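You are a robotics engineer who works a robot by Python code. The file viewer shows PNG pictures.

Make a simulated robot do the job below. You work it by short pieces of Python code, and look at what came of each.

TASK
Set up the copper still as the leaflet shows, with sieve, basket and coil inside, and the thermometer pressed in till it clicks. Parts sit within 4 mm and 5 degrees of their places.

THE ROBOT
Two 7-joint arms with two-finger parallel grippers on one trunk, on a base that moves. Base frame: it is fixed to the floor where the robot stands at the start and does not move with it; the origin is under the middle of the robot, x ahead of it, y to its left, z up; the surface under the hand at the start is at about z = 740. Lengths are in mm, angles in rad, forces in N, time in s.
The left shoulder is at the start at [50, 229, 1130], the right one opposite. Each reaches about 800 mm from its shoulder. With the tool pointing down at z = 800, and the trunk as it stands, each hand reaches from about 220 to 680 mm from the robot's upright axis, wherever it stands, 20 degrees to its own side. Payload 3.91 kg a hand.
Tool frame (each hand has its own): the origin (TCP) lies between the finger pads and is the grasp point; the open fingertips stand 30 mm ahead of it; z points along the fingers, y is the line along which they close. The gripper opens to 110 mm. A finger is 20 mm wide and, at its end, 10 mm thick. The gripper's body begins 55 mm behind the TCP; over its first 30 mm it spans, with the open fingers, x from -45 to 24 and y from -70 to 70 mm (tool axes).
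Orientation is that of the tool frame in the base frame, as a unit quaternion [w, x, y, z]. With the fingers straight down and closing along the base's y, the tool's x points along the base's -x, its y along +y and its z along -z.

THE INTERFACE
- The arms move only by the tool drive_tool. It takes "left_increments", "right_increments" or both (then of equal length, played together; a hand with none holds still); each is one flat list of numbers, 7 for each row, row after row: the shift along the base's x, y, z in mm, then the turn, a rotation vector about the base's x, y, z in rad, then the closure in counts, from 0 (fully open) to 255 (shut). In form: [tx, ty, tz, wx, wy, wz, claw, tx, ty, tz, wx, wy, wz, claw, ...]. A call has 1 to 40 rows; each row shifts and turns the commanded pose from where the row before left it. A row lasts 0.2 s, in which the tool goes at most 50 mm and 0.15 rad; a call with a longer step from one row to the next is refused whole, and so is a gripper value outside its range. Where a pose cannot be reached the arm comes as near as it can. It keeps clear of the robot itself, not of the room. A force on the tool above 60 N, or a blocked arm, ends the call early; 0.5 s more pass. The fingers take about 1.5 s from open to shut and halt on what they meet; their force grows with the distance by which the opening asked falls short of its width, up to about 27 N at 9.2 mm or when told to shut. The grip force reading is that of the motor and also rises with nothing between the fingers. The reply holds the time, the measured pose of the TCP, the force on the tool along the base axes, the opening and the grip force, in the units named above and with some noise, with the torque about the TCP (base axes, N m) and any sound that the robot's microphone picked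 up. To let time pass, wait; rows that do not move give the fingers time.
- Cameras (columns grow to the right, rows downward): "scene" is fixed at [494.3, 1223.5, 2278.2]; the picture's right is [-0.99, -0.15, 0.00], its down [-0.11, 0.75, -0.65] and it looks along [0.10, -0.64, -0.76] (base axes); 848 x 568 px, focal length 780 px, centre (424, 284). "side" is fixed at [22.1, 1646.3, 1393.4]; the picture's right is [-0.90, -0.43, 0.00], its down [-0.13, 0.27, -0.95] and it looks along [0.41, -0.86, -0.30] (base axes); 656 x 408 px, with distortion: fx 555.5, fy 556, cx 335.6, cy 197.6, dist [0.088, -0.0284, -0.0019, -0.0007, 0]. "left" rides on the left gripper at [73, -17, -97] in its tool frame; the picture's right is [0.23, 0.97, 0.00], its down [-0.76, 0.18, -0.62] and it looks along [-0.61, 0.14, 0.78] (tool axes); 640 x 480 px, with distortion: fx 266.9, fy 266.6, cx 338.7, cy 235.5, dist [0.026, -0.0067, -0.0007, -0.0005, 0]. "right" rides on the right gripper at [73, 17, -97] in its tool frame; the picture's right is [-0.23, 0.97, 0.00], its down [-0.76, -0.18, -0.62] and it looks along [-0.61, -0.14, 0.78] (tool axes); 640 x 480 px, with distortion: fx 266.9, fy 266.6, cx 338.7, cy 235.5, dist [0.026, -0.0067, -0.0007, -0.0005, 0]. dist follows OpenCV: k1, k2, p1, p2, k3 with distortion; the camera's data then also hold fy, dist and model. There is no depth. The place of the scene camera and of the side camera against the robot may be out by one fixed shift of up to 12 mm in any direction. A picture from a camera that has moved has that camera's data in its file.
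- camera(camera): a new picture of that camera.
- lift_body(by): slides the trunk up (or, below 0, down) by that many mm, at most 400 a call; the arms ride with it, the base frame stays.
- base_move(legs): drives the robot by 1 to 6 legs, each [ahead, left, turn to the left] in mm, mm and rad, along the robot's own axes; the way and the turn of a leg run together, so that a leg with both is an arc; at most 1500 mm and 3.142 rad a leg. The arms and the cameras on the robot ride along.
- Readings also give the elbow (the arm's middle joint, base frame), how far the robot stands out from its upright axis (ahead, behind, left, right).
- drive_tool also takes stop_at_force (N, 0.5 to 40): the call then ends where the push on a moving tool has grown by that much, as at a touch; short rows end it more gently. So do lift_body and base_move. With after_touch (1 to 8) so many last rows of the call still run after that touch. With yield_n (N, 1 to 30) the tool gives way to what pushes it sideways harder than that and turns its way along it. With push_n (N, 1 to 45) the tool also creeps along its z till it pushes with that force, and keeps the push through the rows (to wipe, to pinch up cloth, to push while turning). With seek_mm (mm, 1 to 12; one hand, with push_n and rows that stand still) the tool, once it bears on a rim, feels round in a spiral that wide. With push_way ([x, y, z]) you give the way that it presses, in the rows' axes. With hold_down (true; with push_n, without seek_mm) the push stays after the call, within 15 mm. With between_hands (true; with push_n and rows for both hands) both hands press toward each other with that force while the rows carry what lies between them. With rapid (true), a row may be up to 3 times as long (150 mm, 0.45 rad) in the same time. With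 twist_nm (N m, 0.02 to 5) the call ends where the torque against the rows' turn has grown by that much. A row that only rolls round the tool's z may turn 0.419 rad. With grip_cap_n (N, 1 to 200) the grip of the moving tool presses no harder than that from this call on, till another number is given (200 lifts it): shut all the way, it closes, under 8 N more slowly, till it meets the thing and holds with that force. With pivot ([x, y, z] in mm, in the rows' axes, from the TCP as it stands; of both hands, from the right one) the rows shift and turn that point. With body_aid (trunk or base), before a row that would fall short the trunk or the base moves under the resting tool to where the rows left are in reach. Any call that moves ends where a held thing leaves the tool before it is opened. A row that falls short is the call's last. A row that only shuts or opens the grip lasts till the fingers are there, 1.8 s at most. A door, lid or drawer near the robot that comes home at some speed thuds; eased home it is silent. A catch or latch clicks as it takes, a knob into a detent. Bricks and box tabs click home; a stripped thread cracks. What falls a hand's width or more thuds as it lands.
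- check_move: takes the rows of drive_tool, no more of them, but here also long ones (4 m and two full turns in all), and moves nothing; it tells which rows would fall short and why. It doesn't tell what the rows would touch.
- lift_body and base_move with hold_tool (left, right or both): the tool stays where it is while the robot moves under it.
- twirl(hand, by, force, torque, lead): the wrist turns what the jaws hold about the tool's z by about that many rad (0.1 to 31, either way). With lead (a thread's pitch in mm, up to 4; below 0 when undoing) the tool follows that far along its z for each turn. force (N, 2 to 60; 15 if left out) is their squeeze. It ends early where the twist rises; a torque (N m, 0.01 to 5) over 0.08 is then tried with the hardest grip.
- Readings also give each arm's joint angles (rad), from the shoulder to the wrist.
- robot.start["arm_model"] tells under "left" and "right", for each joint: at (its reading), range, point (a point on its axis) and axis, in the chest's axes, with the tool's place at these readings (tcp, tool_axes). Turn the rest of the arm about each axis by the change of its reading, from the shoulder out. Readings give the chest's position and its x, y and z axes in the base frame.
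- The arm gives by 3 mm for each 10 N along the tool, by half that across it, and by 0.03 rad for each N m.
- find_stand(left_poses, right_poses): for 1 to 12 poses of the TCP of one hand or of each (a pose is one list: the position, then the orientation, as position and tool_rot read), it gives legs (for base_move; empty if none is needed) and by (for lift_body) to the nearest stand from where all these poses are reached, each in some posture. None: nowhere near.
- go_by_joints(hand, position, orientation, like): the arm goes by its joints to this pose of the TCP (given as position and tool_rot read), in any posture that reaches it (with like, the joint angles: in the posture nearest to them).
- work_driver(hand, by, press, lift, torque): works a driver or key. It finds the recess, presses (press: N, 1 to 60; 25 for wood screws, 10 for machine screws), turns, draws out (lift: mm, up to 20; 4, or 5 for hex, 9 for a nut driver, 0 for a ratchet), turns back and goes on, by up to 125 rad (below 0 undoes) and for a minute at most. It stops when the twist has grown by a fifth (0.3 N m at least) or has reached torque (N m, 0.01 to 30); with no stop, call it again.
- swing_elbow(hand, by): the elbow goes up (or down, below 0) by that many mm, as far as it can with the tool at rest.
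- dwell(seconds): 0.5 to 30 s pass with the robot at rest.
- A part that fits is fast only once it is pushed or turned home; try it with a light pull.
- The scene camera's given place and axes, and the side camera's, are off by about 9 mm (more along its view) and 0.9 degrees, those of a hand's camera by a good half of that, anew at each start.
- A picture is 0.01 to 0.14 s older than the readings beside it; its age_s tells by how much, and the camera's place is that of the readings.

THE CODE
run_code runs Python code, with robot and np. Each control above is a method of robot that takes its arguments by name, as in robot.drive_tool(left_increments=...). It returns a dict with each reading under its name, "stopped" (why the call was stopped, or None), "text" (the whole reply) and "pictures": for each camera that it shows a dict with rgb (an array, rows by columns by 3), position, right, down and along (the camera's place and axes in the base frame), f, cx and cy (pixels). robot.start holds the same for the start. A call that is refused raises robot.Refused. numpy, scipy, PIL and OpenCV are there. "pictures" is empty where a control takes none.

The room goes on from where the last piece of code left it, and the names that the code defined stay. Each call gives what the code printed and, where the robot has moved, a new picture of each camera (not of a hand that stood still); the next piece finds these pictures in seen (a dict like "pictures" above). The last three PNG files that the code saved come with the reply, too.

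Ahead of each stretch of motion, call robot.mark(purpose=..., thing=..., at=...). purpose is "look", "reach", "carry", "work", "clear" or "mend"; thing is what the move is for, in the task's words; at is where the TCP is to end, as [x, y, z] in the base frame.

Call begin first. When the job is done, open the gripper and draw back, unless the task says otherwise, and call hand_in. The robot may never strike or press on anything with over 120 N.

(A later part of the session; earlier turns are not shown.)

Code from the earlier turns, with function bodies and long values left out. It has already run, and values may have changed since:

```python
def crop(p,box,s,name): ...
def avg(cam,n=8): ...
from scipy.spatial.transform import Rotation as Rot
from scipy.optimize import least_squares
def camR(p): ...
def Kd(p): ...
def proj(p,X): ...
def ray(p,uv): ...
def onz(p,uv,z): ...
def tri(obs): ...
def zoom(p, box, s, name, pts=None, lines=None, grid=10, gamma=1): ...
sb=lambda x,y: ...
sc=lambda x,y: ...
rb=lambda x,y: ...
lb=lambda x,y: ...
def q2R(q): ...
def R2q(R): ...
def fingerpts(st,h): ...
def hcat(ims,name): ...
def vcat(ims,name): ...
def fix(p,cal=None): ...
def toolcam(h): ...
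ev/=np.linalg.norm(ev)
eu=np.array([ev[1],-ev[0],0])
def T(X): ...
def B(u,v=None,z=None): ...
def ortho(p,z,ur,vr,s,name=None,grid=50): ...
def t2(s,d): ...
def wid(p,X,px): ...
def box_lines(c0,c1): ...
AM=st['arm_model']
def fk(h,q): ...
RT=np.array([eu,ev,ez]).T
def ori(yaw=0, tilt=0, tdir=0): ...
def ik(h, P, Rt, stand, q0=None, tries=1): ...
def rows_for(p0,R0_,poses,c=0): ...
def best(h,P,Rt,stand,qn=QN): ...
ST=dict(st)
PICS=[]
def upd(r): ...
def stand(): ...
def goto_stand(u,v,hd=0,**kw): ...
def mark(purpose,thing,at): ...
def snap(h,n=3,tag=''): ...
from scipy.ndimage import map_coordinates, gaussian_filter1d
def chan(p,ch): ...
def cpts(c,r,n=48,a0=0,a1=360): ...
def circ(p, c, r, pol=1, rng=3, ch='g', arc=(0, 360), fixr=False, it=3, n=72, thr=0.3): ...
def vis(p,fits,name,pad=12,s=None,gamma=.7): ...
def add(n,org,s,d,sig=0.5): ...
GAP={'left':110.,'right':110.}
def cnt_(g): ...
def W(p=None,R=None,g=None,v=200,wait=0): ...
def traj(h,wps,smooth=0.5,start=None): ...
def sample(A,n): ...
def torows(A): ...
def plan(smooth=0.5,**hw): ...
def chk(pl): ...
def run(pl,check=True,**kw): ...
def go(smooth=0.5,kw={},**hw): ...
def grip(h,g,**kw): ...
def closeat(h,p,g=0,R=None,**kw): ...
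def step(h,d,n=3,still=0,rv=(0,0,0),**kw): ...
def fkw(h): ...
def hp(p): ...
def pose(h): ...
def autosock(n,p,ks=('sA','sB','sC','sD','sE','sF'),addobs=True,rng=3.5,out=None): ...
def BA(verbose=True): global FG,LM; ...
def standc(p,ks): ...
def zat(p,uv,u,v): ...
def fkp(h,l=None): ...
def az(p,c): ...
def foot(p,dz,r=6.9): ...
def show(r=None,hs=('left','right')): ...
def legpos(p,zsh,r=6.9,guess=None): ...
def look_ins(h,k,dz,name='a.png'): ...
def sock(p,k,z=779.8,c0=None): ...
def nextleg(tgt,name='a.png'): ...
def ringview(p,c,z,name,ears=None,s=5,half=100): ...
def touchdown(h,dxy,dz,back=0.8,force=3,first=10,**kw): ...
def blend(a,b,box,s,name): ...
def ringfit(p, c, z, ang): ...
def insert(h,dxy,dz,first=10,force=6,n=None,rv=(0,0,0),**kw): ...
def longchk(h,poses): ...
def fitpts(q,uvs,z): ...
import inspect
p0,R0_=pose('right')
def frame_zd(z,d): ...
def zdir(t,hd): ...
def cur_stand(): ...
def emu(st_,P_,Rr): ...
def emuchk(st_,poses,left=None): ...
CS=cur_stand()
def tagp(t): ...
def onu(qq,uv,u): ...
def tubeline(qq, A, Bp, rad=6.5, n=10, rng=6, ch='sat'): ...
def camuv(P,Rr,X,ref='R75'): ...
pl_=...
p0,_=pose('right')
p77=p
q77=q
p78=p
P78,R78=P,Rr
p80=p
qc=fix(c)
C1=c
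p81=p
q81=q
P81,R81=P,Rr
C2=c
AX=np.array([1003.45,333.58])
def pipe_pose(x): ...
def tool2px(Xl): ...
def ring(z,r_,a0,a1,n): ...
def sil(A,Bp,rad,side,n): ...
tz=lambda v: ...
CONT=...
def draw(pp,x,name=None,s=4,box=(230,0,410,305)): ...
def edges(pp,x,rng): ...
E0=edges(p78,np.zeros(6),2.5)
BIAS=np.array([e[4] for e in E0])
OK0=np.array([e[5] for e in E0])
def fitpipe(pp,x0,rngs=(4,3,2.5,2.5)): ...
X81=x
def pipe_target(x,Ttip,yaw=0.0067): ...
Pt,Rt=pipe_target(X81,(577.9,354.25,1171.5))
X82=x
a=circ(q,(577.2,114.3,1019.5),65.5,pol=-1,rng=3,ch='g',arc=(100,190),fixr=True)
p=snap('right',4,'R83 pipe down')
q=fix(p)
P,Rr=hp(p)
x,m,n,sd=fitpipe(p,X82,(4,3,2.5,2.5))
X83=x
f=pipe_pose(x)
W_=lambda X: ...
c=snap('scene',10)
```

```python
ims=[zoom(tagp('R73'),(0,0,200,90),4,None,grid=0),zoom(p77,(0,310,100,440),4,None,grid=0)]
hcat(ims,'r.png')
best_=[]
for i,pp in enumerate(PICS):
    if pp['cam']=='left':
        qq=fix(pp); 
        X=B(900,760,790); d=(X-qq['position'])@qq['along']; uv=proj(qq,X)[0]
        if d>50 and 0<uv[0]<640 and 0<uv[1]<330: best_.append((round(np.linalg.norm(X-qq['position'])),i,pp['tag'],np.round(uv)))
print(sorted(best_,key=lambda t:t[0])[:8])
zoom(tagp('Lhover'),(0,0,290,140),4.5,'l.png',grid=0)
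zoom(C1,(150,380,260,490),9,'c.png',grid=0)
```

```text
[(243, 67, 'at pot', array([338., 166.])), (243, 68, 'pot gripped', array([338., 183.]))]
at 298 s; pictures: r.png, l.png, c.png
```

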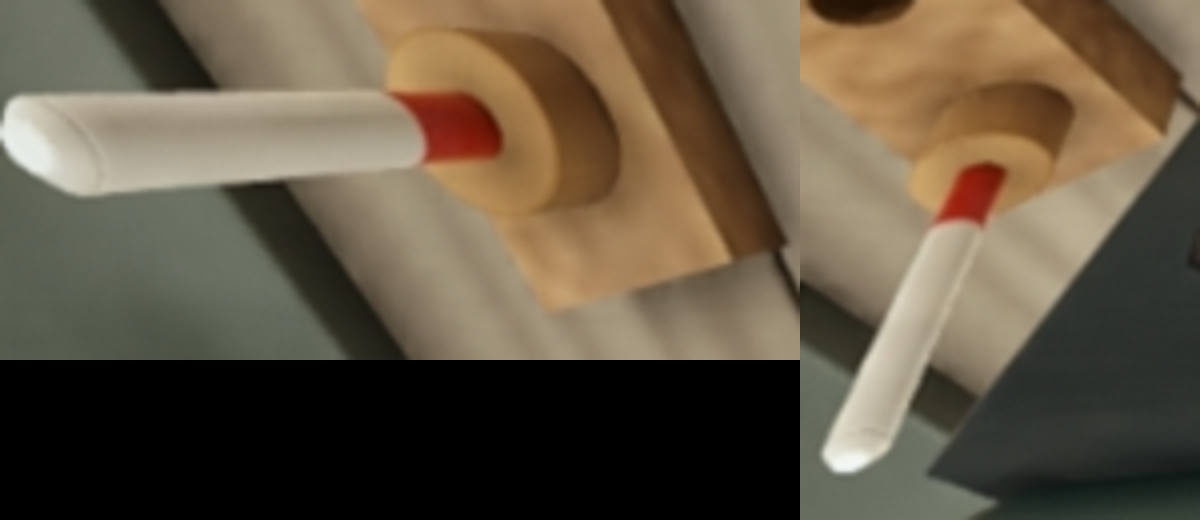

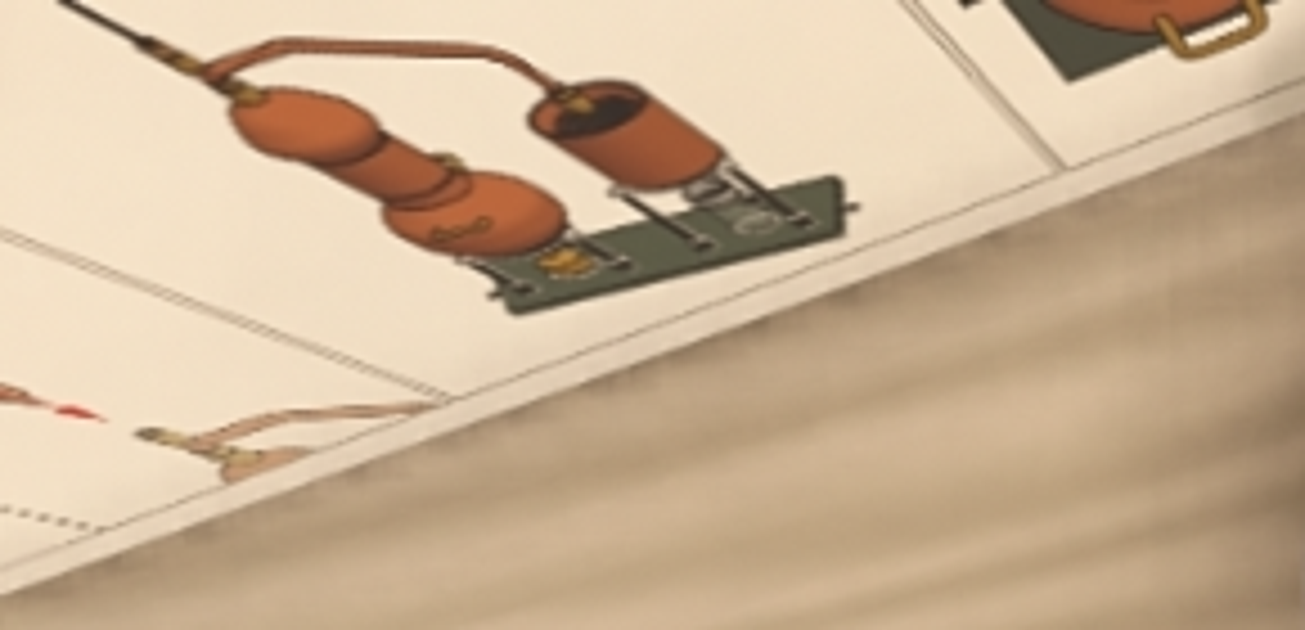

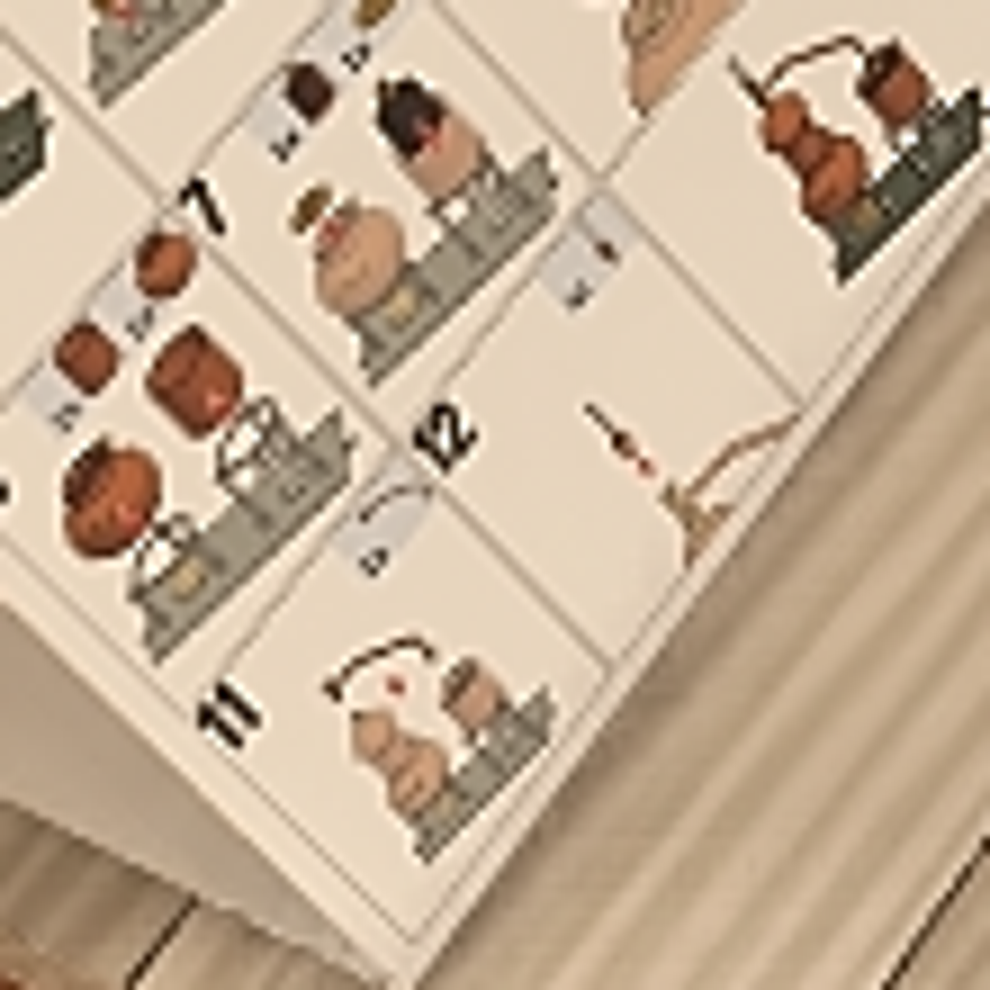

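```python
q73=fix(tagp('R73'))
X,res=tri([(q73,(117.3,30)),(q77,(45.5,352.8))]); print('cork top',T(X),res)
print('cork r',np.round(fitpts(q73,[(96.5,19),(100,9.5),(108,6.5),(122,11),(134,25),(139,42),(135,51),(126,53.5),(113,47)],T(X)[2]),2))
X,res=tri([(q73,(6,34)),(q77,(11,424))]); print('stem top',T(X),res)
Rs=Rot.from_euler('z',CS[2],degrees=True).as_matrix()
def armpts(qq): p_,Rr_,pts=fk('right',qq); return np.r_[pts,[p_]]@Rs.T+[CS[0],CS[1],CS[3]]
print(np.round(armpts(ST['right_joint angles'])), T(ST['right_elbow']))
PIPE=np.array([(578,114,1046),(578,114,1120),(578,130,1137),(578,255,1192),(578,354,1182),(578,354,1217)],float)
PIPEP=np.concatenate([a+np.linspace(0,1,12)[:,None]*(b-a) for a,b in zip(PIPE[:-1],PIPE[1:])])
t_=np.linspace(0,6.28,40); RIM=np.c_[577.5+65.5*np.cos(t_),114+65.5*np.sin(t_),np.full(40,1019)]
def segd(A,Bp,X): d=Bp-A; s_=np.clip((X-A)@d/(d@d),0,1); D=np.linalg.norm(X-(A+s_[:,None]*d),axis=1); i=D.argmin(); return round(D[i]),round(s_[i],2)
def clear(qq):
    A=armpts(qq); sh,el,wr=A[1],A[3],A[5]; return 'elbow',np.round(el),'wrist',np.round(wr),'upper-pipe',segd(sh,el,PIPEP),'fore-pipe',segd(el,wr,PIPEP),'fore-rim',segd(el,wr,RIM)
rg=np.array(AM['right']['range'])
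def ik_el(P_,Rt,ez,q0):
    Pc=Rs.T@(np.array(P_,float)-[CS[0],CS[1],CS[3]]); Rc=Rs.T@Rt
    def f_(qq): p_,Rr_,pts=fk('right',qq); return np.r_[p_-Pc,200*Rot.from_matrix(Rr_@Rc.T).as_rotvec(),0.2*(pts[3][2]+CS[3]-ez)]
    s_=least_squares(f_,q0,bounds=(rg[:,0]+.02,rg[:,1]-.02)); return s_.x,np.linalg.norm(s_.fun[:6])
for z in (900,799):
    e,qb,el=best('right',(747,157,z),ori(-150),CS); print(z,'best',np.round(qb,2),*clear(qb))
    for ez in (1100,1150,1200,1250,1300):
        qq,e=ik_el((747,157,z),ori(-150),ez,qb); print('    ',ez,round(e,1),np.round(qq,2),*clear(qq))
```

```text
cork top [749.23 157.36 784.07] [ 0.9 -0.6 -0.7  0.9]
cork r [748.86 156.84  10.77   0.2 ]
stem top [748.46 157.64 850.73] [ 0.2 -0.2 -0.1  0.3]
[[ 313.  239. 1198.]
 [ 313.  175. 1198.]
 [ 360.  114. 1250.]
 [ 479.  -14. 1381.]
 [ 484.   84. 1384.]
 [ 466.  286. 1360.]
 [ 497.  288. 1314.]
 [ 572.  296. 1202.]] [ 478.72  -17.88 1376.1 ]
900 best [ 1.39  0.83 -1.66  1.63 -1.71  1.36  0.29] elbow [ 532.  -42. 1157.] wrist [ 747.  157. 1090.] upper-pipe (151, np.float64(0.77)) fore-pipe (83, np.float64(0.48)) fore-rim (100, np.float64(0.68))
     1100 0.0 [ 1.1   0.81 -1.25  1.63 -1.89  1.56  0.24] elbow [ 518.  -37. 1100.] wrist [ 747.  157. 1090.] upper-pipe (148, np.float64(0.77)) fore-pipe (76, np.float64(0.48)) fore-rim (77, np.float64(0.53))
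     1150 0.0 [ 1.36  0.83 -1.61  1.63 -1.73  1.38  0.29] elbow [ 530.  -42. 1150.] wrist [ 747.  157. 1090.] upper-pipe (150, np.float64(0.77)) fore-pipe (83, np.float64(0.48)) fore-rim (97, np.float64(0.65))
     1200 0.0 [ 1.61  0.79 -1.98  1.63 -1.56  1.19  0.3 ] elbow [ 543.  -34. 1200.] wrist [ 747.  157. 1090.] upper-pipe (155, np.float64(0.76)) fore-pipe (89, np.float64(0.49)) fore-rim (112, np.float64(0.76))
     1250 0.0 [ 1.84  0.69 -2.32  1.63 -1.37  0.99  0.28] elbow [ 556.  -11. 1250.] wrist [ 747.  157. 1090.] upper-pipe (160, np.float64(0.72)) fore-pipe (98, np.float64(0.51)) fore-rim (122, np.float64(0.84))
     1300 0.4 [ 1.96  0.57 -2.55  1.63 -1.18  0.84  0.22] elbow [ 566.   17. 1285.] wrist [ 747.  157. 1090.] upper-pipe (164, np.float64(0.71)) fore-pipe (103, np.float64(0.52)) fore-rim (127, np.float64(0.89))
799 best [ 1.15  0.75 -1.61  1.46 -1.85  1.22  0.24] elbow [ 532.  -22. 1099.] wrist [747. 157. 989.] upper-pipe (132, np.float64(0.8)) fore-pipe (75, np.float64(0.44)) fore-rim (25, np.float64(0.55))
     1100 0.0 [ 1.16  0.75 -1.62  1.46 -1.85  1.21  0.24] elbow [ 532.  -22. 1100.] wrist [747. 157. 989.] upper-pipe (132, np.float64(0.81)) fore-pipe (75, np.float64(0.44)) fore-rim (26, np.float64(0.55))
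     1150 0.0 [ 1.41  0.7  -2.02  1.46 -1.64  1.01  0.28] elbow [ 557.  -11. 1150.] wrist [747. 157. 989.] upper-pipe (119, np.float64(0.83)) fore-pipe (80, np.float64(0.39)) fore-rim (46, np.float64(0.63))
     1200 0.0 [ 1.63  0.56 -2.41  1.46 -1.38  0.78  0.26] elbow [ 582.   20. 1200.] wrist [747. 157. 989.] upper-pipe (112, np.float64(0.82)) fore-pipe (77, np.float64(0.32)) fore-rim (64, np.float64(0.68))
     1250 1.0 [ 1.7   0.49 -2.55  1.46 -1.26  0.69  0.23] elbow [ 591.   37. 1217.] wrist [747. 157. 990.] upper-pipe (109, np.float64(0.81)) fore-pipe (77, np.float64(0.33)) fore-rim (69, np.float64(0.69))
     1300 2.6 [ 1.7   0.5  -2.55  1.47 -1.26  0.69  0.24] elbow [ 590.   36. 1218.] wrist [746. 157. 991.] upper-pipe (110, np.float64(0.81)) fore-pipe (78, np.float64(0.33)) fore-rim (69, np.float64(0.7))
at 298 s; pictures: none, as the robot has not moved
```

```python
def cyl(c,r_,z0,z1,n=36,m=6): t=np.linspace(0,6.283,n,endpoint=False); return np.concatenate([np.c_[c[0]+r_*np.cos(t),c[1]+r_*np.sin(t),np.full(n,z)] for z in np.linspace(z0,z1,m)])
OBS=np.concatenate([cyl((577.5,114),66,897,1019,48,9),cyl((655,114.4),11.5,894,912,12,2),cyl((655,114.4),6.5,779,894,8,10),cyl((655,114.4),12,757,779,10,2),cyl((578,114),13,1046,1052,8,1),PIPEP,
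                    cyl((578,354.5),89,870,915,48,3),cyl((578,354),63,1090,1110,36,2),np.array([(697,v,940) for v in range(325,385,10)],float)])
def boxd(P_,Rt,lo,hi,X): L=(X-P_)@Rt; return np.linalg.norm(np.maximum(0,np.maximum(np.array(lo)-L,L-np.array(hi))),axis=1).min()
def thframe(t,hd): z=zdir(t,hd); return frame_zd(z,[np.cos(np.radians(hd)),np.sin(np.radians(hd)),0.0])
CK=np.array([747.5,157.2,778.])
for t in (25,35,45):
    for hd in (80,95,110,125):
        Rt=thframe(t,hd); P_=CK-Rt[:,2]*22; e,qb,el=best('right',P_,Rt,CS); A=armpts(qb); qq,_=ik_el(P_,Rt,el[2]+30,qb); A2=armpts(qq)
        e2,q2,el2=best('right',np.array([578,354,1270])-Rt[:,2]*22,Rt,CS)
        print(t,hd,e,np.round(qb,2),'el',el,'fore',segd(A[3],A[5],OBS)[0],segd(A2[3],A2[5],OBS)[0],'wrist',segd(A[5],A[6],OBS)[0],'body',round(boxd(P_,Rt,(-48,-76,-125),(26,76,-55),OBS)),'cam',round(boxd(P_,Rt,(20,-10,-135),(100,44,-75),OBS)),'| put',e2,np.round(q2,2))
```

```text
25 80 0.0 [ 0.91  0.9  -1.32  1.42 -1.54  0.99 -1.05] el [ 479.  -56. 1074.] fore 43 47 wrist 73 body 0 cam 64 | put 0.0 [ 2.19  0.69 -1.34  1.95 -0.87  1.48  0.05]
25 95 0.0 [ 0.97  0.84 -1.36  1.31 -1.44  1.1  -1.36] el [ 497.  -44. 1076.] fore 47 54 wrist 90 body 8 cam 74 | put 0.0 [ 2.18  0.68 -1.37  1.89 -0.78  1.5  -0.26]
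25 110 0.0 [ 1.03  0.77 -1.42  1.19 -1.38  1.21 -1.65] el [ 517.  -27. 1079.] fore 47 57 wrist 106 body 19 cam 80 | put 0.0 [ 2.18  0.64 -1.42  1.81 -0.7   1.55 -0.56]
25 125 0.0 [ 1.09  0.69 -1.49  1.08 -1.35  1.32 -1.91] el [ 536.   -8. 1083.] fore 45 58 wrist 120 body 30 cam 79 | put 0.0 [ 2.19  0.59 -1.47  1.73 -0.62  1.62 -0.85]
35 80 0.0 [ 0.8   0.91 -1.2   1.35 -1.34  0.95 -1.28] el [ 464.  -60. 1061.] fore 58 62 wrist 78 body 0 cam 62 | put 0.0 [ 2.08  0.79 -1.24  2.05 -0.92  1.36  0.06]
35 95 0.0 [ 0.9   0.83 -1.28  1.19 -1.25  1.13 -1.57] el [ 490.  -42. 1064.] fore 60 64 wrist 99 body 12 cam 74 | put 0.0 [ 2.06  0.77 -1.28  1.96 -0.79  1.39 -0.27]
35 110 0.0 [ 1.    0.73 -1.38  1.02 -1.2   1.29 -1.84] el [ 519.  -18. 1069.] fore 52 61 wrist 119 body 23 cam 80 | put 0.0 [ 2.06  0.72 -1.34  1.85 -0.67  1.46 -0.58]
35 125 0.0 [ 1.08  0.61 -1.47  0.84 -1.18  1.44 -2.1 ] el [ 546.   12. 1074.] fore 40 56 wrist 136 body 42 cam 79 | put 0.0 [ 2.09  0.65 -1.42  1.75 -0.57  1.56 -0.88]
45 80 0.0 [ 0.69  0.89 -1.07  1.26 -1.14  0.98 -1.51] el [ 452.  -56. 1044.] fore 70 74 wrist 88 body 1 cam 62 | put 0.0 [ 1.94  0.89 -1.13  2.14 -0.97  1.23  0.05]
45 95 0.0 [ 0.84  0.79 -1.2   1.04 -1.07  1.2  -1.77] el [ 489.  -34. 1050.] fore 67 71 wrist 111 body 14 cam 74 | put 0.0 [ 1.92  0.86 -1.18  2.03 -0.79  1.27 -0.3 ]
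45 110 0.0 [ 0.98  0.66 -1.35  0.8  -1.03  1.41 -2.03] el [ 528.   -0. 1058.] fore 46 56 wrist 133 body 32 cam 80 | put 0.0 [ 1.93  0.8  -1.26  1.9  -0.64  1.37 -0.62]
45 125 0.0 [ 1.07  0.46 -1.46  0.46 -1.05  1.63 -2.31] el [ 565.   55. 1061.] fore 18 39 wrist 152 body 53 cam 80 | put 0.0 [ 1.97  0.71 -1.35  1.76 -0.51  1.5  -0.91]
at 298 s; pictures: none, as the robot has not moved
```

```python
RTH=thframe(35,100); CK=np.array([748,157.2,779.]); GT=CK-RTH[:,2]*22; print(np.round(RTH,3),GT)
p0,R0_=pose('right')
WAY=[W(p0+[-15,0,45],R0_,36,90),W((640,235,1268),Rot.from_rotvec(0.4*Rot.from_matrix(RTH@R0_.T).as_rotvec()).as_matrix()@R0_,40,170),W(GT+[-3,0,380],RTH,42,190),W(GT+[0,0,150],RTH,42,200),W(GT+[0,0,70],RTH,42,120)]
g0=GAP['right']; GAP['right']=34
pl_=plan(0.5,right=WAY); GAP['right']=g0; A_=pl_['right']; print(A_.shape, np.round(A_[:2],2))
chk(pl_)
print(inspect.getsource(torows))
```

```text
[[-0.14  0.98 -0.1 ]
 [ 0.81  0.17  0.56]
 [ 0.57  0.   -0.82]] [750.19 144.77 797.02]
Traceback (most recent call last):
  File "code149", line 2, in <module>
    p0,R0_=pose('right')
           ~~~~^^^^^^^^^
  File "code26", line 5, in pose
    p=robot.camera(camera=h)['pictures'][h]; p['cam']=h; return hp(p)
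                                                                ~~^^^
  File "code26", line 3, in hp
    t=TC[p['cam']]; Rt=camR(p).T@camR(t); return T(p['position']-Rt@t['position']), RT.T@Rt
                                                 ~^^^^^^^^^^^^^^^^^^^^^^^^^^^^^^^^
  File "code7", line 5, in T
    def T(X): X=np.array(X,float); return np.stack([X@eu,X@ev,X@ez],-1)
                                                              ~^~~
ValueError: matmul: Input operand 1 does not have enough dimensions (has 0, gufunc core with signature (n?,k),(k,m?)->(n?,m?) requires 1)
at 298 s; pictures: none, as the robot has not moved
```

```python
ez=RT[:,2].copy(); print(ez,eu,ev,T(B(1,2,3)))
p0,R0_=pose('right'); print(p0)
WAY=[W(p0+[-15,0,45],R0_,36,90),W((640,235,1268),Rot.from_rotvec(0.4*Rot.from_matrix(RTH@R0_.T).as_rotvec()).as_matrix()@R0_,40,170),W(GT+[-3,0,380],RTH,42,190),W(GT+[0,0,150],RTH,42,200),W(GT+[0,0,70],RTH,42,120)]
g0=GAP['right']; GAP['right']=34
pl_=plan(0.5,right=WAY); GAP['right']=g0; A_=pl_['right']; print(A_.shape, np.round(A_[:2],2))
chk(pl_)
```

```text
[0. 0. 1.] [ 0.95 -0.31  0.  ] [0.31 0.95 0.  ] [1. 2. 3.]
[ 570.8   294.42 1202.71]
(23, 8) [[ 570.8   294.42 1202.71    0.65    0.71    0.22    0.2    34.  ]
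 [ 569.6   294.42 1206.32    0.65    0.71    0.22    0.2    34.16]]
check(22 rows): every row is in reach
at 298 s; pictures: scene, side
```

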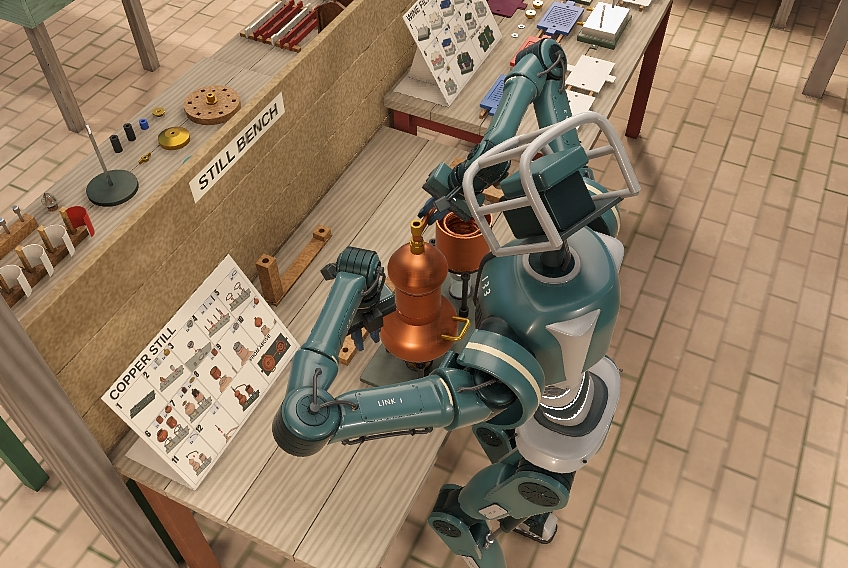

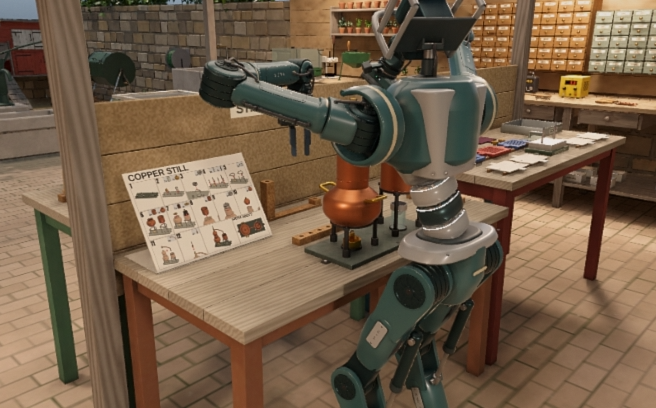

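```python
qprev=np.array(ST['right_joint angles'])
def fingd(P_,Rt,g,X): return min(boxd(P_,Rt,(-10,g/2,-55),(10,g/2+16,30),X),boxd(P_,Rt,(-10,-g/2-16,-55),(10,-g/2,30),X))
PIPEF=np.concatenate([a_+np.linspace(0,1,40)[:,None]*(b_-a_) for a_,b_ in zip(PIPE[:-1],PIPE[1:])])
for row in A_[1::1]:
    Rt=Rot.from_quat(row[3:7]).as_matrix(); e,qb,el=best('right',row[:3],Rt,CS); A=armpts(qb)
    print(np.round(row[:3]),e,'fingers-pipe',round(fingd(row[:3],Rt,row[7],PIPEF)-7),'body',round(boxd(row[:3],Rt,(-48,-76,-125),(26,76,-55),OBS)),'fore',segd(A[3],A[5],OBS)[0],'el',el)
```

```text
[ 570.  294. 1206.] 0.0 fingers-pipe 7 body 63 fore 198 el [ 491.  -15. 1368.]
[ 566.  294. 1216.] 0.0 fingers-pipe 4 body 72 fore 208 el [ 487.  -15. 1372.]
[ 562.  294. 1232.] 0.0 fingers-pipe 9 body 86 fore 223 el [ 481.  -15. 1377.]
[ 567.  288. 1245.] 0.0 fingers-pipe 15 body 98 fore 234 el [ 477.  -25. 1370.]
[ 585.  274. 1255.] 0.0 fingers-pipe 14 body 104 fore 239 el [ 473.  -43. 1352.]
[ 611.  255. 1261.] 0.0 fingers-pipe 23 body 103 fore 243 el [ 469.  -59. 1331.]
[ 637.  236. 1260.] 0.0 fingers-pipe 39 body 103 fore 248 el [ 468.  -69. 1313.]
[ 663.  216. 1248.] 0.0 fingers-pipe 55 body 102 fore 242 el [ 468.  -76. 1295.]
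[ 687.  196. 1228.] 0.0 fingers-pipe 72 body 104 fore 231 el [ 470.  -81. 1279.]
[ 711.  175. 1208.] 0.0 fingers-pipe 91 body 112 fore 224 el [ 476.  -80. 1267.]
[ 732.  157. 1185.] 0.0 fingers-pipe 108 body 121 fore 219 el [ 486.  -76. 1258.]
[ 745.  147. 1155.] 0.0 fingers-pipe 120 body 118 fore 209 el [ 492.  -74. 1245.]
[ 748.  145. 1118.] 0.0 fingers-pipe 126 body 105 fore 193 el [ 493.  -77. 1227.]
[ 748.  145. 1079.] 0.0 fingers-pipe 129 body 95 fore 176 el [ 492.  -79. 1207.]
[ 749.  145. 1040.] 0.0 fingers-pipe 130 body 67 fore 161 el [ 491.  -80. 1188.]
[ 749.  145. 1000.] 0.0 fingers-pipe 131 body 45 fore 150 el [ 491.  -78. 1169.]
[750. 145. 964.] 0.0 fingers-pipe 136 body 34 fore 138 el [ 492.  -75. 1151.]
[750. 145. 933.] 0.0 fingers-pipe 146 body 34 fore 119 el [ 493.  -71. 1136.]
[750. 145. 909.] 0.0 fingers-pipe 157 body 34 fore 104 el [ 493.  -67. 1124.]
[750. 145. 886.] 0.0 fingers-pipe 170 body 26 fore 91 el [ 494.  -62. 1112.]
[750. 145. 872.] 0.0 fingers-pipe 179 body 18 fore 84 el [ 495.  -59. 1105.]
[750. 145. 867.] 0.0 fingers-pipe 183 body 15 fore 82 el [ 495.  -58. 1102.]
at 298 s; pictures: none, as the robot has not moved
```

```python
RTH=thframe(35,102); GT=CK-RTH[:,2]*22
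mark('clear','swan-neck pipe',p0+[-15,0,45])
grip('right',36)
pf=snap('right',3,'R84 pipe free'); Pf,Rf=hp(pf)
x,m,n,sd=fitpipe(pf,X83,(4,3,2.5,2.5)); f=pipe_pose(x); print('rot deg',np.round(np.degrees(x[:3]),2),'shift',np.round(x[3:],2),round(m,2),n)
for nm,X in (('T top',(*AX,938.5)),('T collar',(*AX,887.5)),('low collar',(AX[0],AX[1]-240,769.5))): print(nm,np.round((f(X)@Rf.T+Pf)[0],1))
p0,R0_=pose('right')
mark('reach','thermometer',GT+[0,0,70])
r=go(0.5,right=[W(p0+[-17,0,45],R0_,38,90),W((640,235,1270),Rot.from_rotvec(0.4*Rot.from_matrix(RTH@R0_.T).as_rotvec()).as_matrix()@R0_,40,170),W(GT+[-3,0,380],RTH,42,190),W(GT+[0,0,150],RTH,42,200),W(GT+[0,0,70],RTH,42,120)])
p=snap('right',4,'R85 over thermometer'); q=fix(p); P,Rr=hp(p); print(P,fkp('right'))
A=armpts(ST['right_joint angles']); print('elbow',np.round(A[3]),T(ST['right_elbow']),'fore',segd(A[3],A[5],OBS),T(ST['chest position']))
zoom(p,(250,90,450,290),5,'r.png',grid=10,pts=[proj(q,B(748,157.2,z))[0] for z in (765,784,850.7)])
c=snap('scene',10); zoom(c,(395,160,505,290),8,'c.png',grid=0,gamma=.8)
```

```text
right uvz [ 570.8   294.41 1202.61] zax [ 554.   51. -831.] gap 36.3 gf 0.0 F [ 0.09 -0.29 -0.3 ] Tq [ 0.02 -0.03  0.  ] q [2.407, 0.716, -1.59, 2.436, -1.349, 1.468, 0.068]
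{'left_mean force': [-0.08, 0.01, -0.05], 'right_mean force': [-0.01, -0.14, 0.06], 'stops so far': 1}
rot deg [2.12 2.16 0.88] shift [-0.34 -0.34 -0.19] 0.22 78
T top [ 577.3  353.5 1216.6]
T collar [ 577.3  353.4 1165.6]
low collar [ 578.5  112.9 1048.5]
check(22 rows): every row is in reach
right uvz [751.38 145.6  865.47] zax [-119.  562. -818.] gap 41.4 gf 0.2 F [ 0.28 -0.54 -0.1 ] Tq [0.01 0.   0.03] q [1.306, 0.89, -1.742, 1.281, -0.955, 1.122, -1.658]
{'stops so far': 1}
[751.38 145.6  865.47] [750.5  143.69 864.29]
elbow [ 514.  -54. 1140.] [ 516.33  -55.54 1139.8 ] fore (94, np.float64(0.58)) [ 262.79  403.21 1198.2 ]
at 304 s; pictures: scene, right, side, r.png, c.png
```

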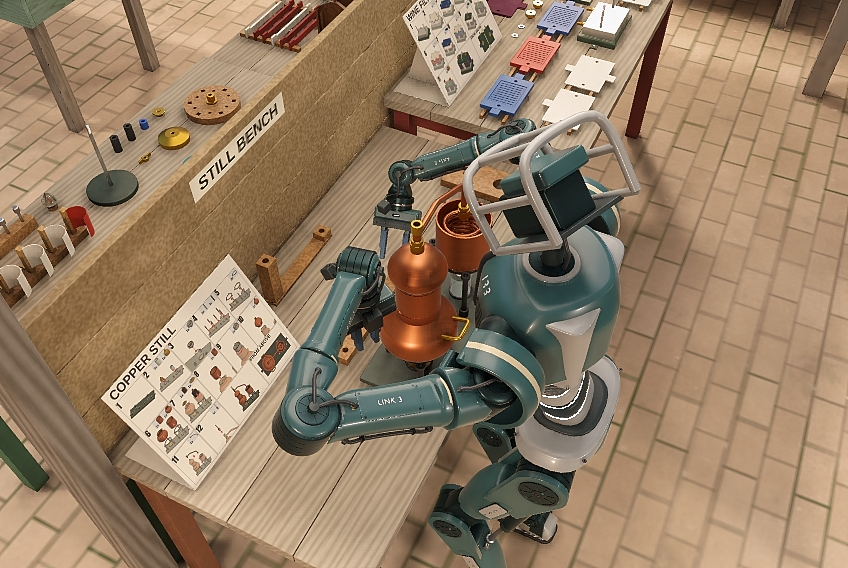

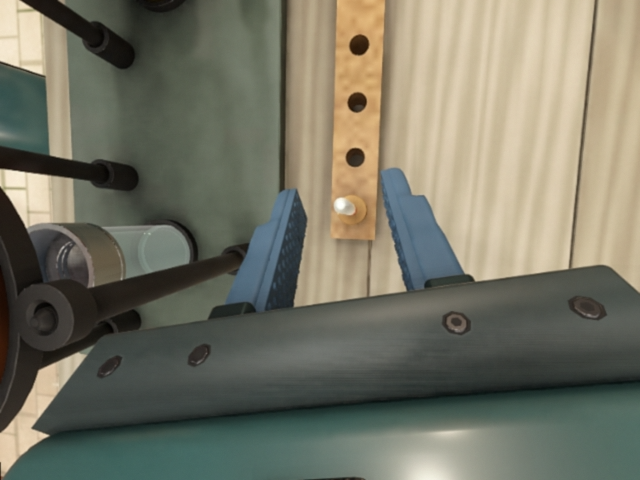

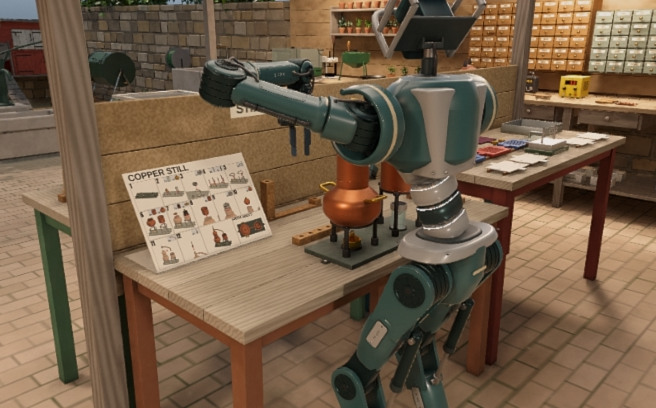

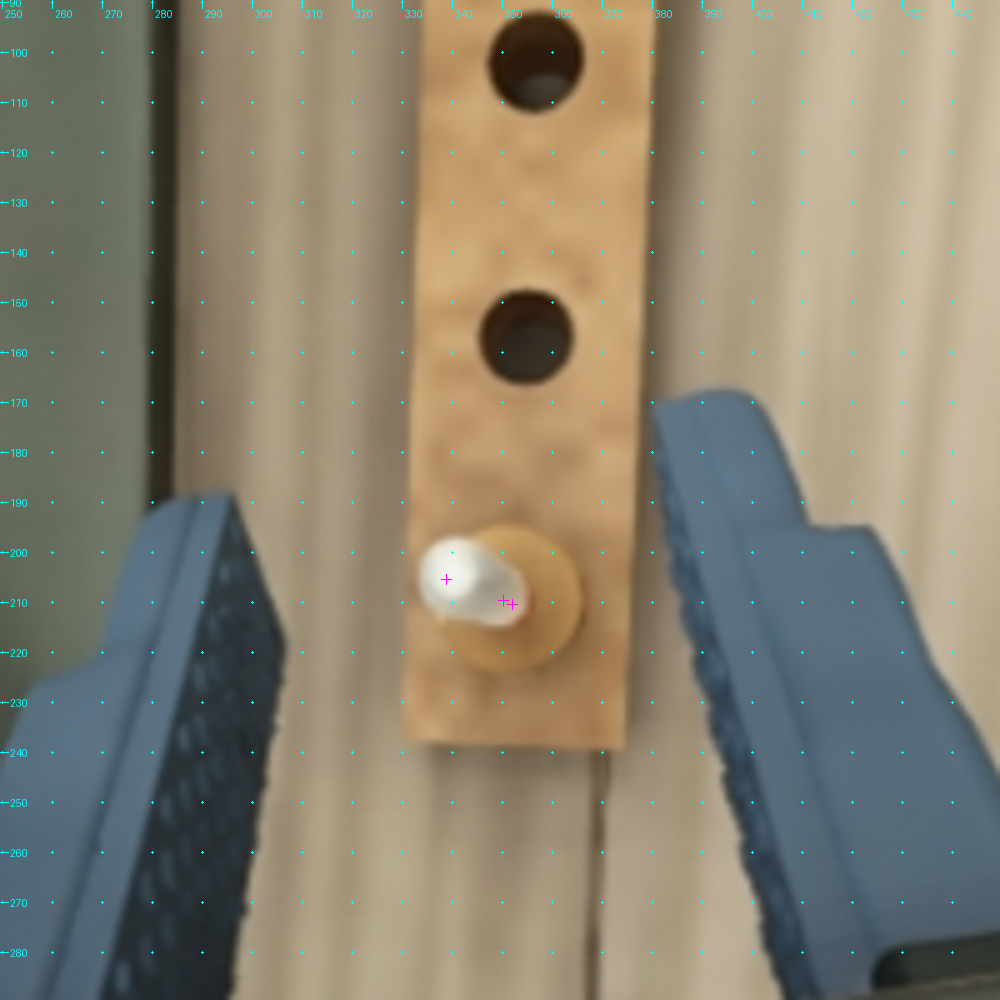

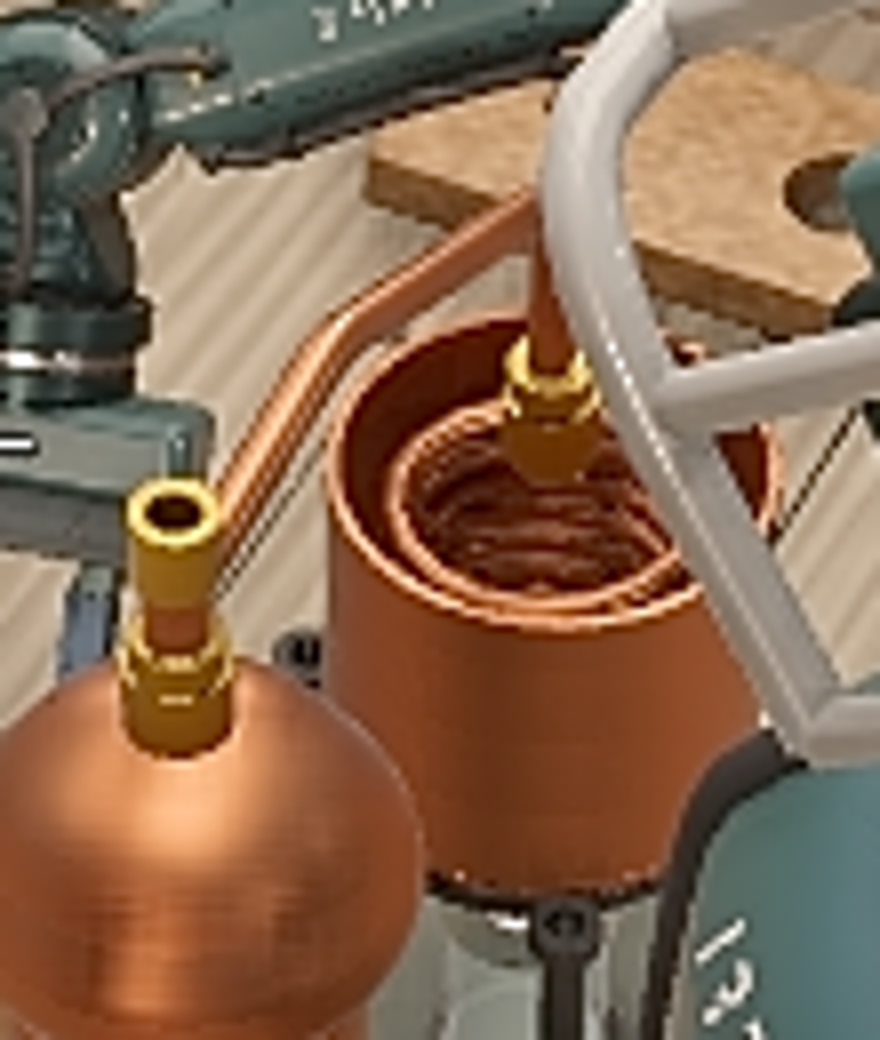

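```python
p85=p; q85=q
for z in (780,783,786):
    a=circ(q,(748.5,157.3,z),10.75,pol=-1,rng=2,ch='sat',arc=(-150,80)); print('cork',np.round(a['c'],2),round(a['r'],2),round(a['frac'],2))
print('stem top',T(onz(q,[340.3,204.6],850)))
for z in (761,763,765): print(z,'rack corners',np.round(T(onz(q,[[330,237.3],[374.5,239.3]],z)),1).tolist(),'holes',np.round(T(onz(q,[[354.8,156.9],[356.8,102]],z)),1).tolist())
qq,e=ik_el(GT,RTH,1105,np.array(ST['right_joint angles'])); A=armpts(qq); print(np.round(qq,2),np.round(A[3]),segd(A[3],A[5],OBS),round(boxd(GT,RTH,(-48,-76,-125),(26,76,-55),OBS)))
```

```text
cork [748.89 157.42 780.  ] 11.53 0.92
cork [749.13 157.33 783.  ] 11.36 0.92
cork [749.36 157.24 786.  ] 11.19 0.92
stem top [748.68 157.6  850.  ]
761 rack corners [[730.0, 134.5, 761.0], [766.8, 134.2, 761.0]] holes [[748.5, 200.2, 761.0], [748.6, 242.6, 761.0]]
763 rack corners [[730.3, 134.6, 763.0], [766.7, 134.4, 763.0]] holes [[748.6, 199.7, 763.0], [748.8, 241.8, 763.0]]
765 rack corners [[730.6, 134.8, 765.0], [766.7, 134.5, 765.0]] holes [[748.8, 199.3, 765.0], [748.9, 241.0, 765.0]]
[ 1.17  0.79 -1.74  1.11 -0.93  1.06 -1.78] [ 524.  -33. 1105.] (66, np.float64(0.43)) 18
at 304 s; pictures: none, as the robot has not moved
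```

```python
CK=np.array([749.0,157.35,778.5]); GT=CK-RTH[:,2]*22
mark('reach','thermometer',GT)
r=go(0.4,right=[W(GT+[0,0,30],RTH,40,70),W(GT,RTH,36,55)])
p=snap('right',4,'R86 at cork'); q=fix(p); P,Rr=hp(p); print(P,fkp('right'))
A=armpts(ST['right_joint angles']); print('elbow',np.round(A[3]),'fore',segd(A[3],A[5],OBS))
for z in (780,783,786):
    a=circ(q,(749,157.3,z),11.3,pol=-1,rng=1.5,ch='sat',arc=(-150,80)); print('cork',np.round(a['c'],2),round(a['r'],2),round(a['frac'],2),np.round((a['c']-P)@Rr,2))
zoom(p,(260,90,450,290),5,'r.png',grid=10)
```

```text
check(8 rows): every row is in reach
right uvz [751.05 144.06 796.74] zax [-123.  557. -821.] gap 36.2 gf 0.0 F [ 0.06 -0.19  1.1 ] Tq [-0.    0.01 -0.03] q [1.162, 0.785, -1.726, 1.1, -0.939, 1.073, -1.778]
{'stops so far': 1}
[751.05 144.06 796.74] [749.93 144.71 795.21]
elbow [ 525.  -31. 1102.] fore (64, np.float64(0.42))
cork [748.19 155.79 780.  ] 11.58 0.94 [ 0.35 -0.28 20.63]
cork [748.58 155.69 783.  ] 11.3 0.99 [ 1.92  0.06 18.07]
cork [748.97 155.59 786.  ] 11.05 0.99 [ 3.49  0.4  15.5 ]
at 306 s; pictures: scene, right, side, r.png
```

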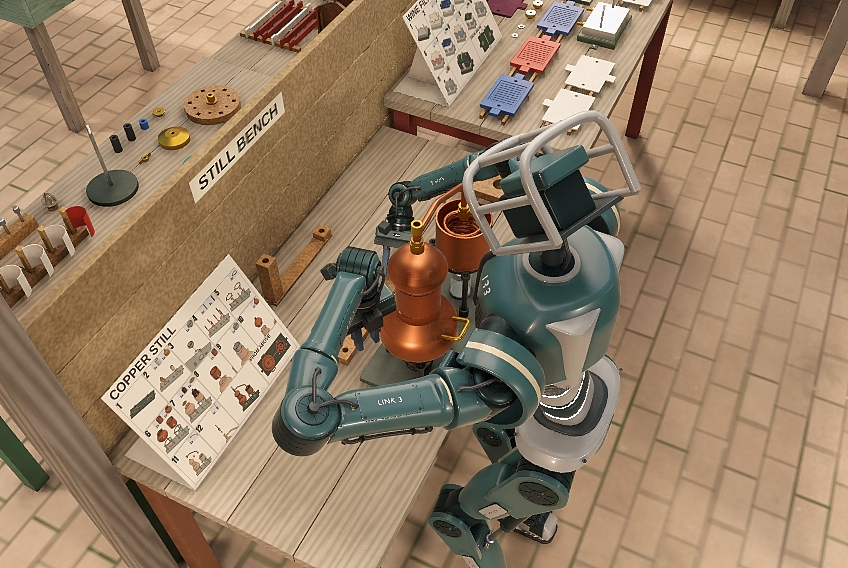

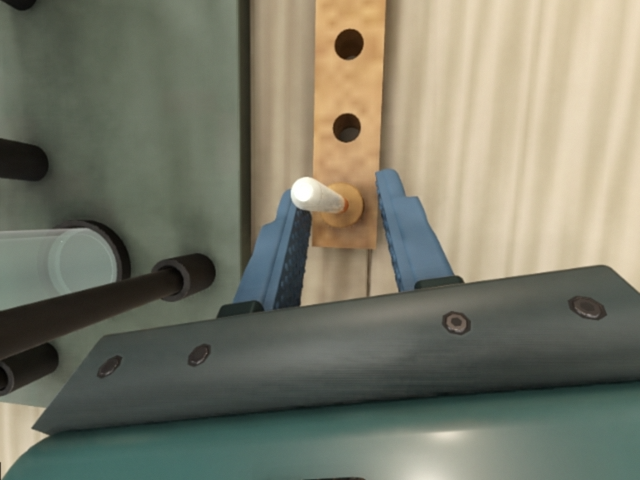

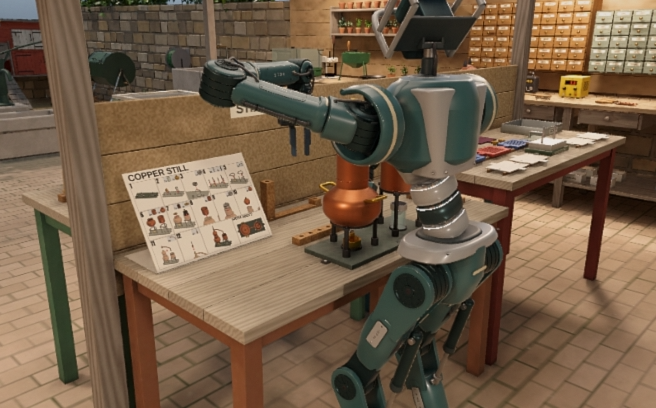

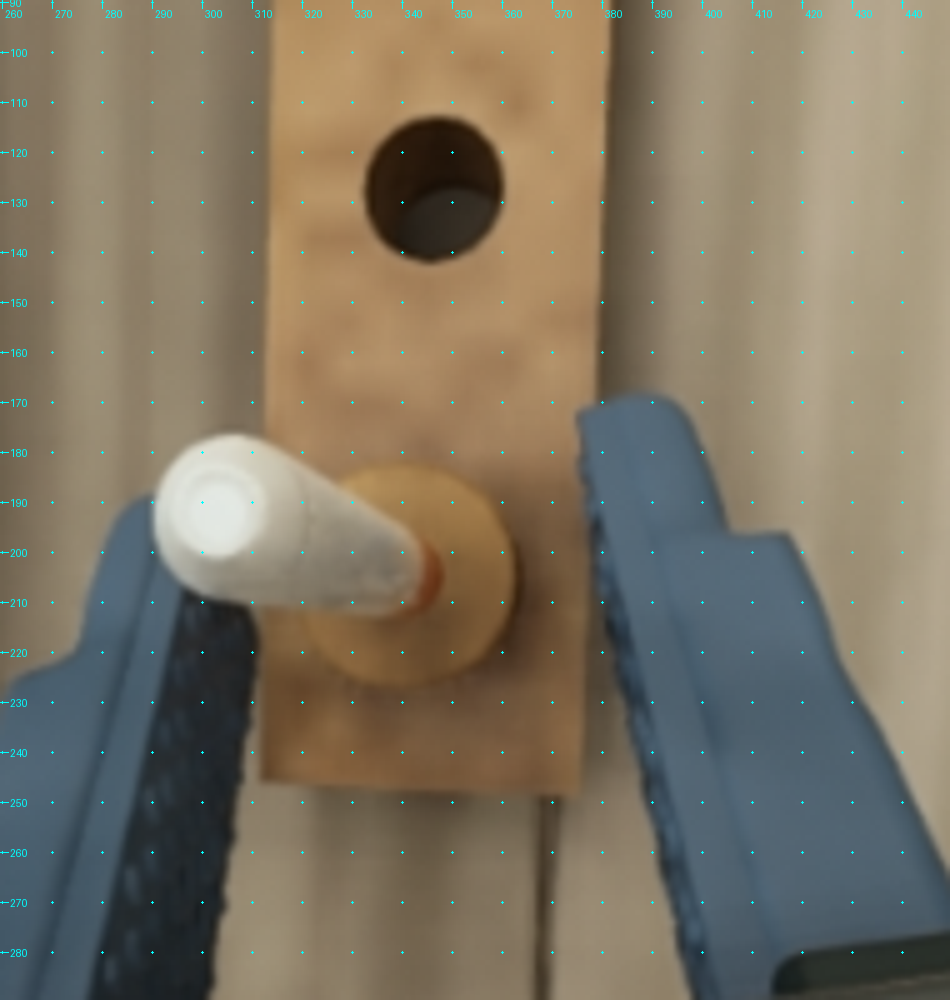

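```python
p86=p; q86=q; P86,R86=P,Rr
r=grip('right',0)
pg=snap('right',4,'R87 cork gripped'); print(hp(pg)[0],fkp('right'))
mark('carry','thermometer',(580,341,1285))
r=step('right',(0,0,34),n=5,still=2)
p=snap('right',4,'R88 thermometer lifted'); q=fix(p); P,Rr=hp(p); print(P,fkp('right'))
hcat([blend(p86,pg,(270,140,420,270),4.5,None),blend(p86,p,(270,140,420,270),4.5,None)],'r.png')
s=snap('side',8); zoom(s,(320,170,400,250),10,'s.png',grid=10)
pl=snap('left',3,'L idle'); ql=fix(pl); print(proj(ql,B(749,157,800)))
```

```text
right uvz [751.06 144.05 796.74] zax [-123.  557. -821.] gap 20.9 gf 26.7 F [-0.32  0.   -0.4 ] Tq [-0.02 -0.01 -0.01] q [1.162, 0.785, -1.726, 1.1, -0.939, 1.073, -1.778]
{'left_mean force': [0.09, 0.07, -0.04], 'right_mean force': [-0.15, -0.15, -0.17], 'stops so far': 1}
[751.06 144.05 796.74] [749.93 144.71 795.21]
right uvz [751.24 142.58 831.44] zax [-124.  558. -820.] gap 20.9 gf 27.6 F [-0.95  0.01  0.5 ] Tq [0.03 0.01 0.03] q [1.223, 0.845, -1.723, 1.199, -0.962, 1.1, -1.709]
{'left_mean force': [-0.32, 0.08, 0.2], 'right_mean force': [-0.26, -0.2, -0.09], 'stops so far': 1}
[751.24 142.58 831.44] [748.64 142.33 827.91]
[[ 710.2  -214.88]]
at 308 s; pictures: scene, right, side, r.png, s.png
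```

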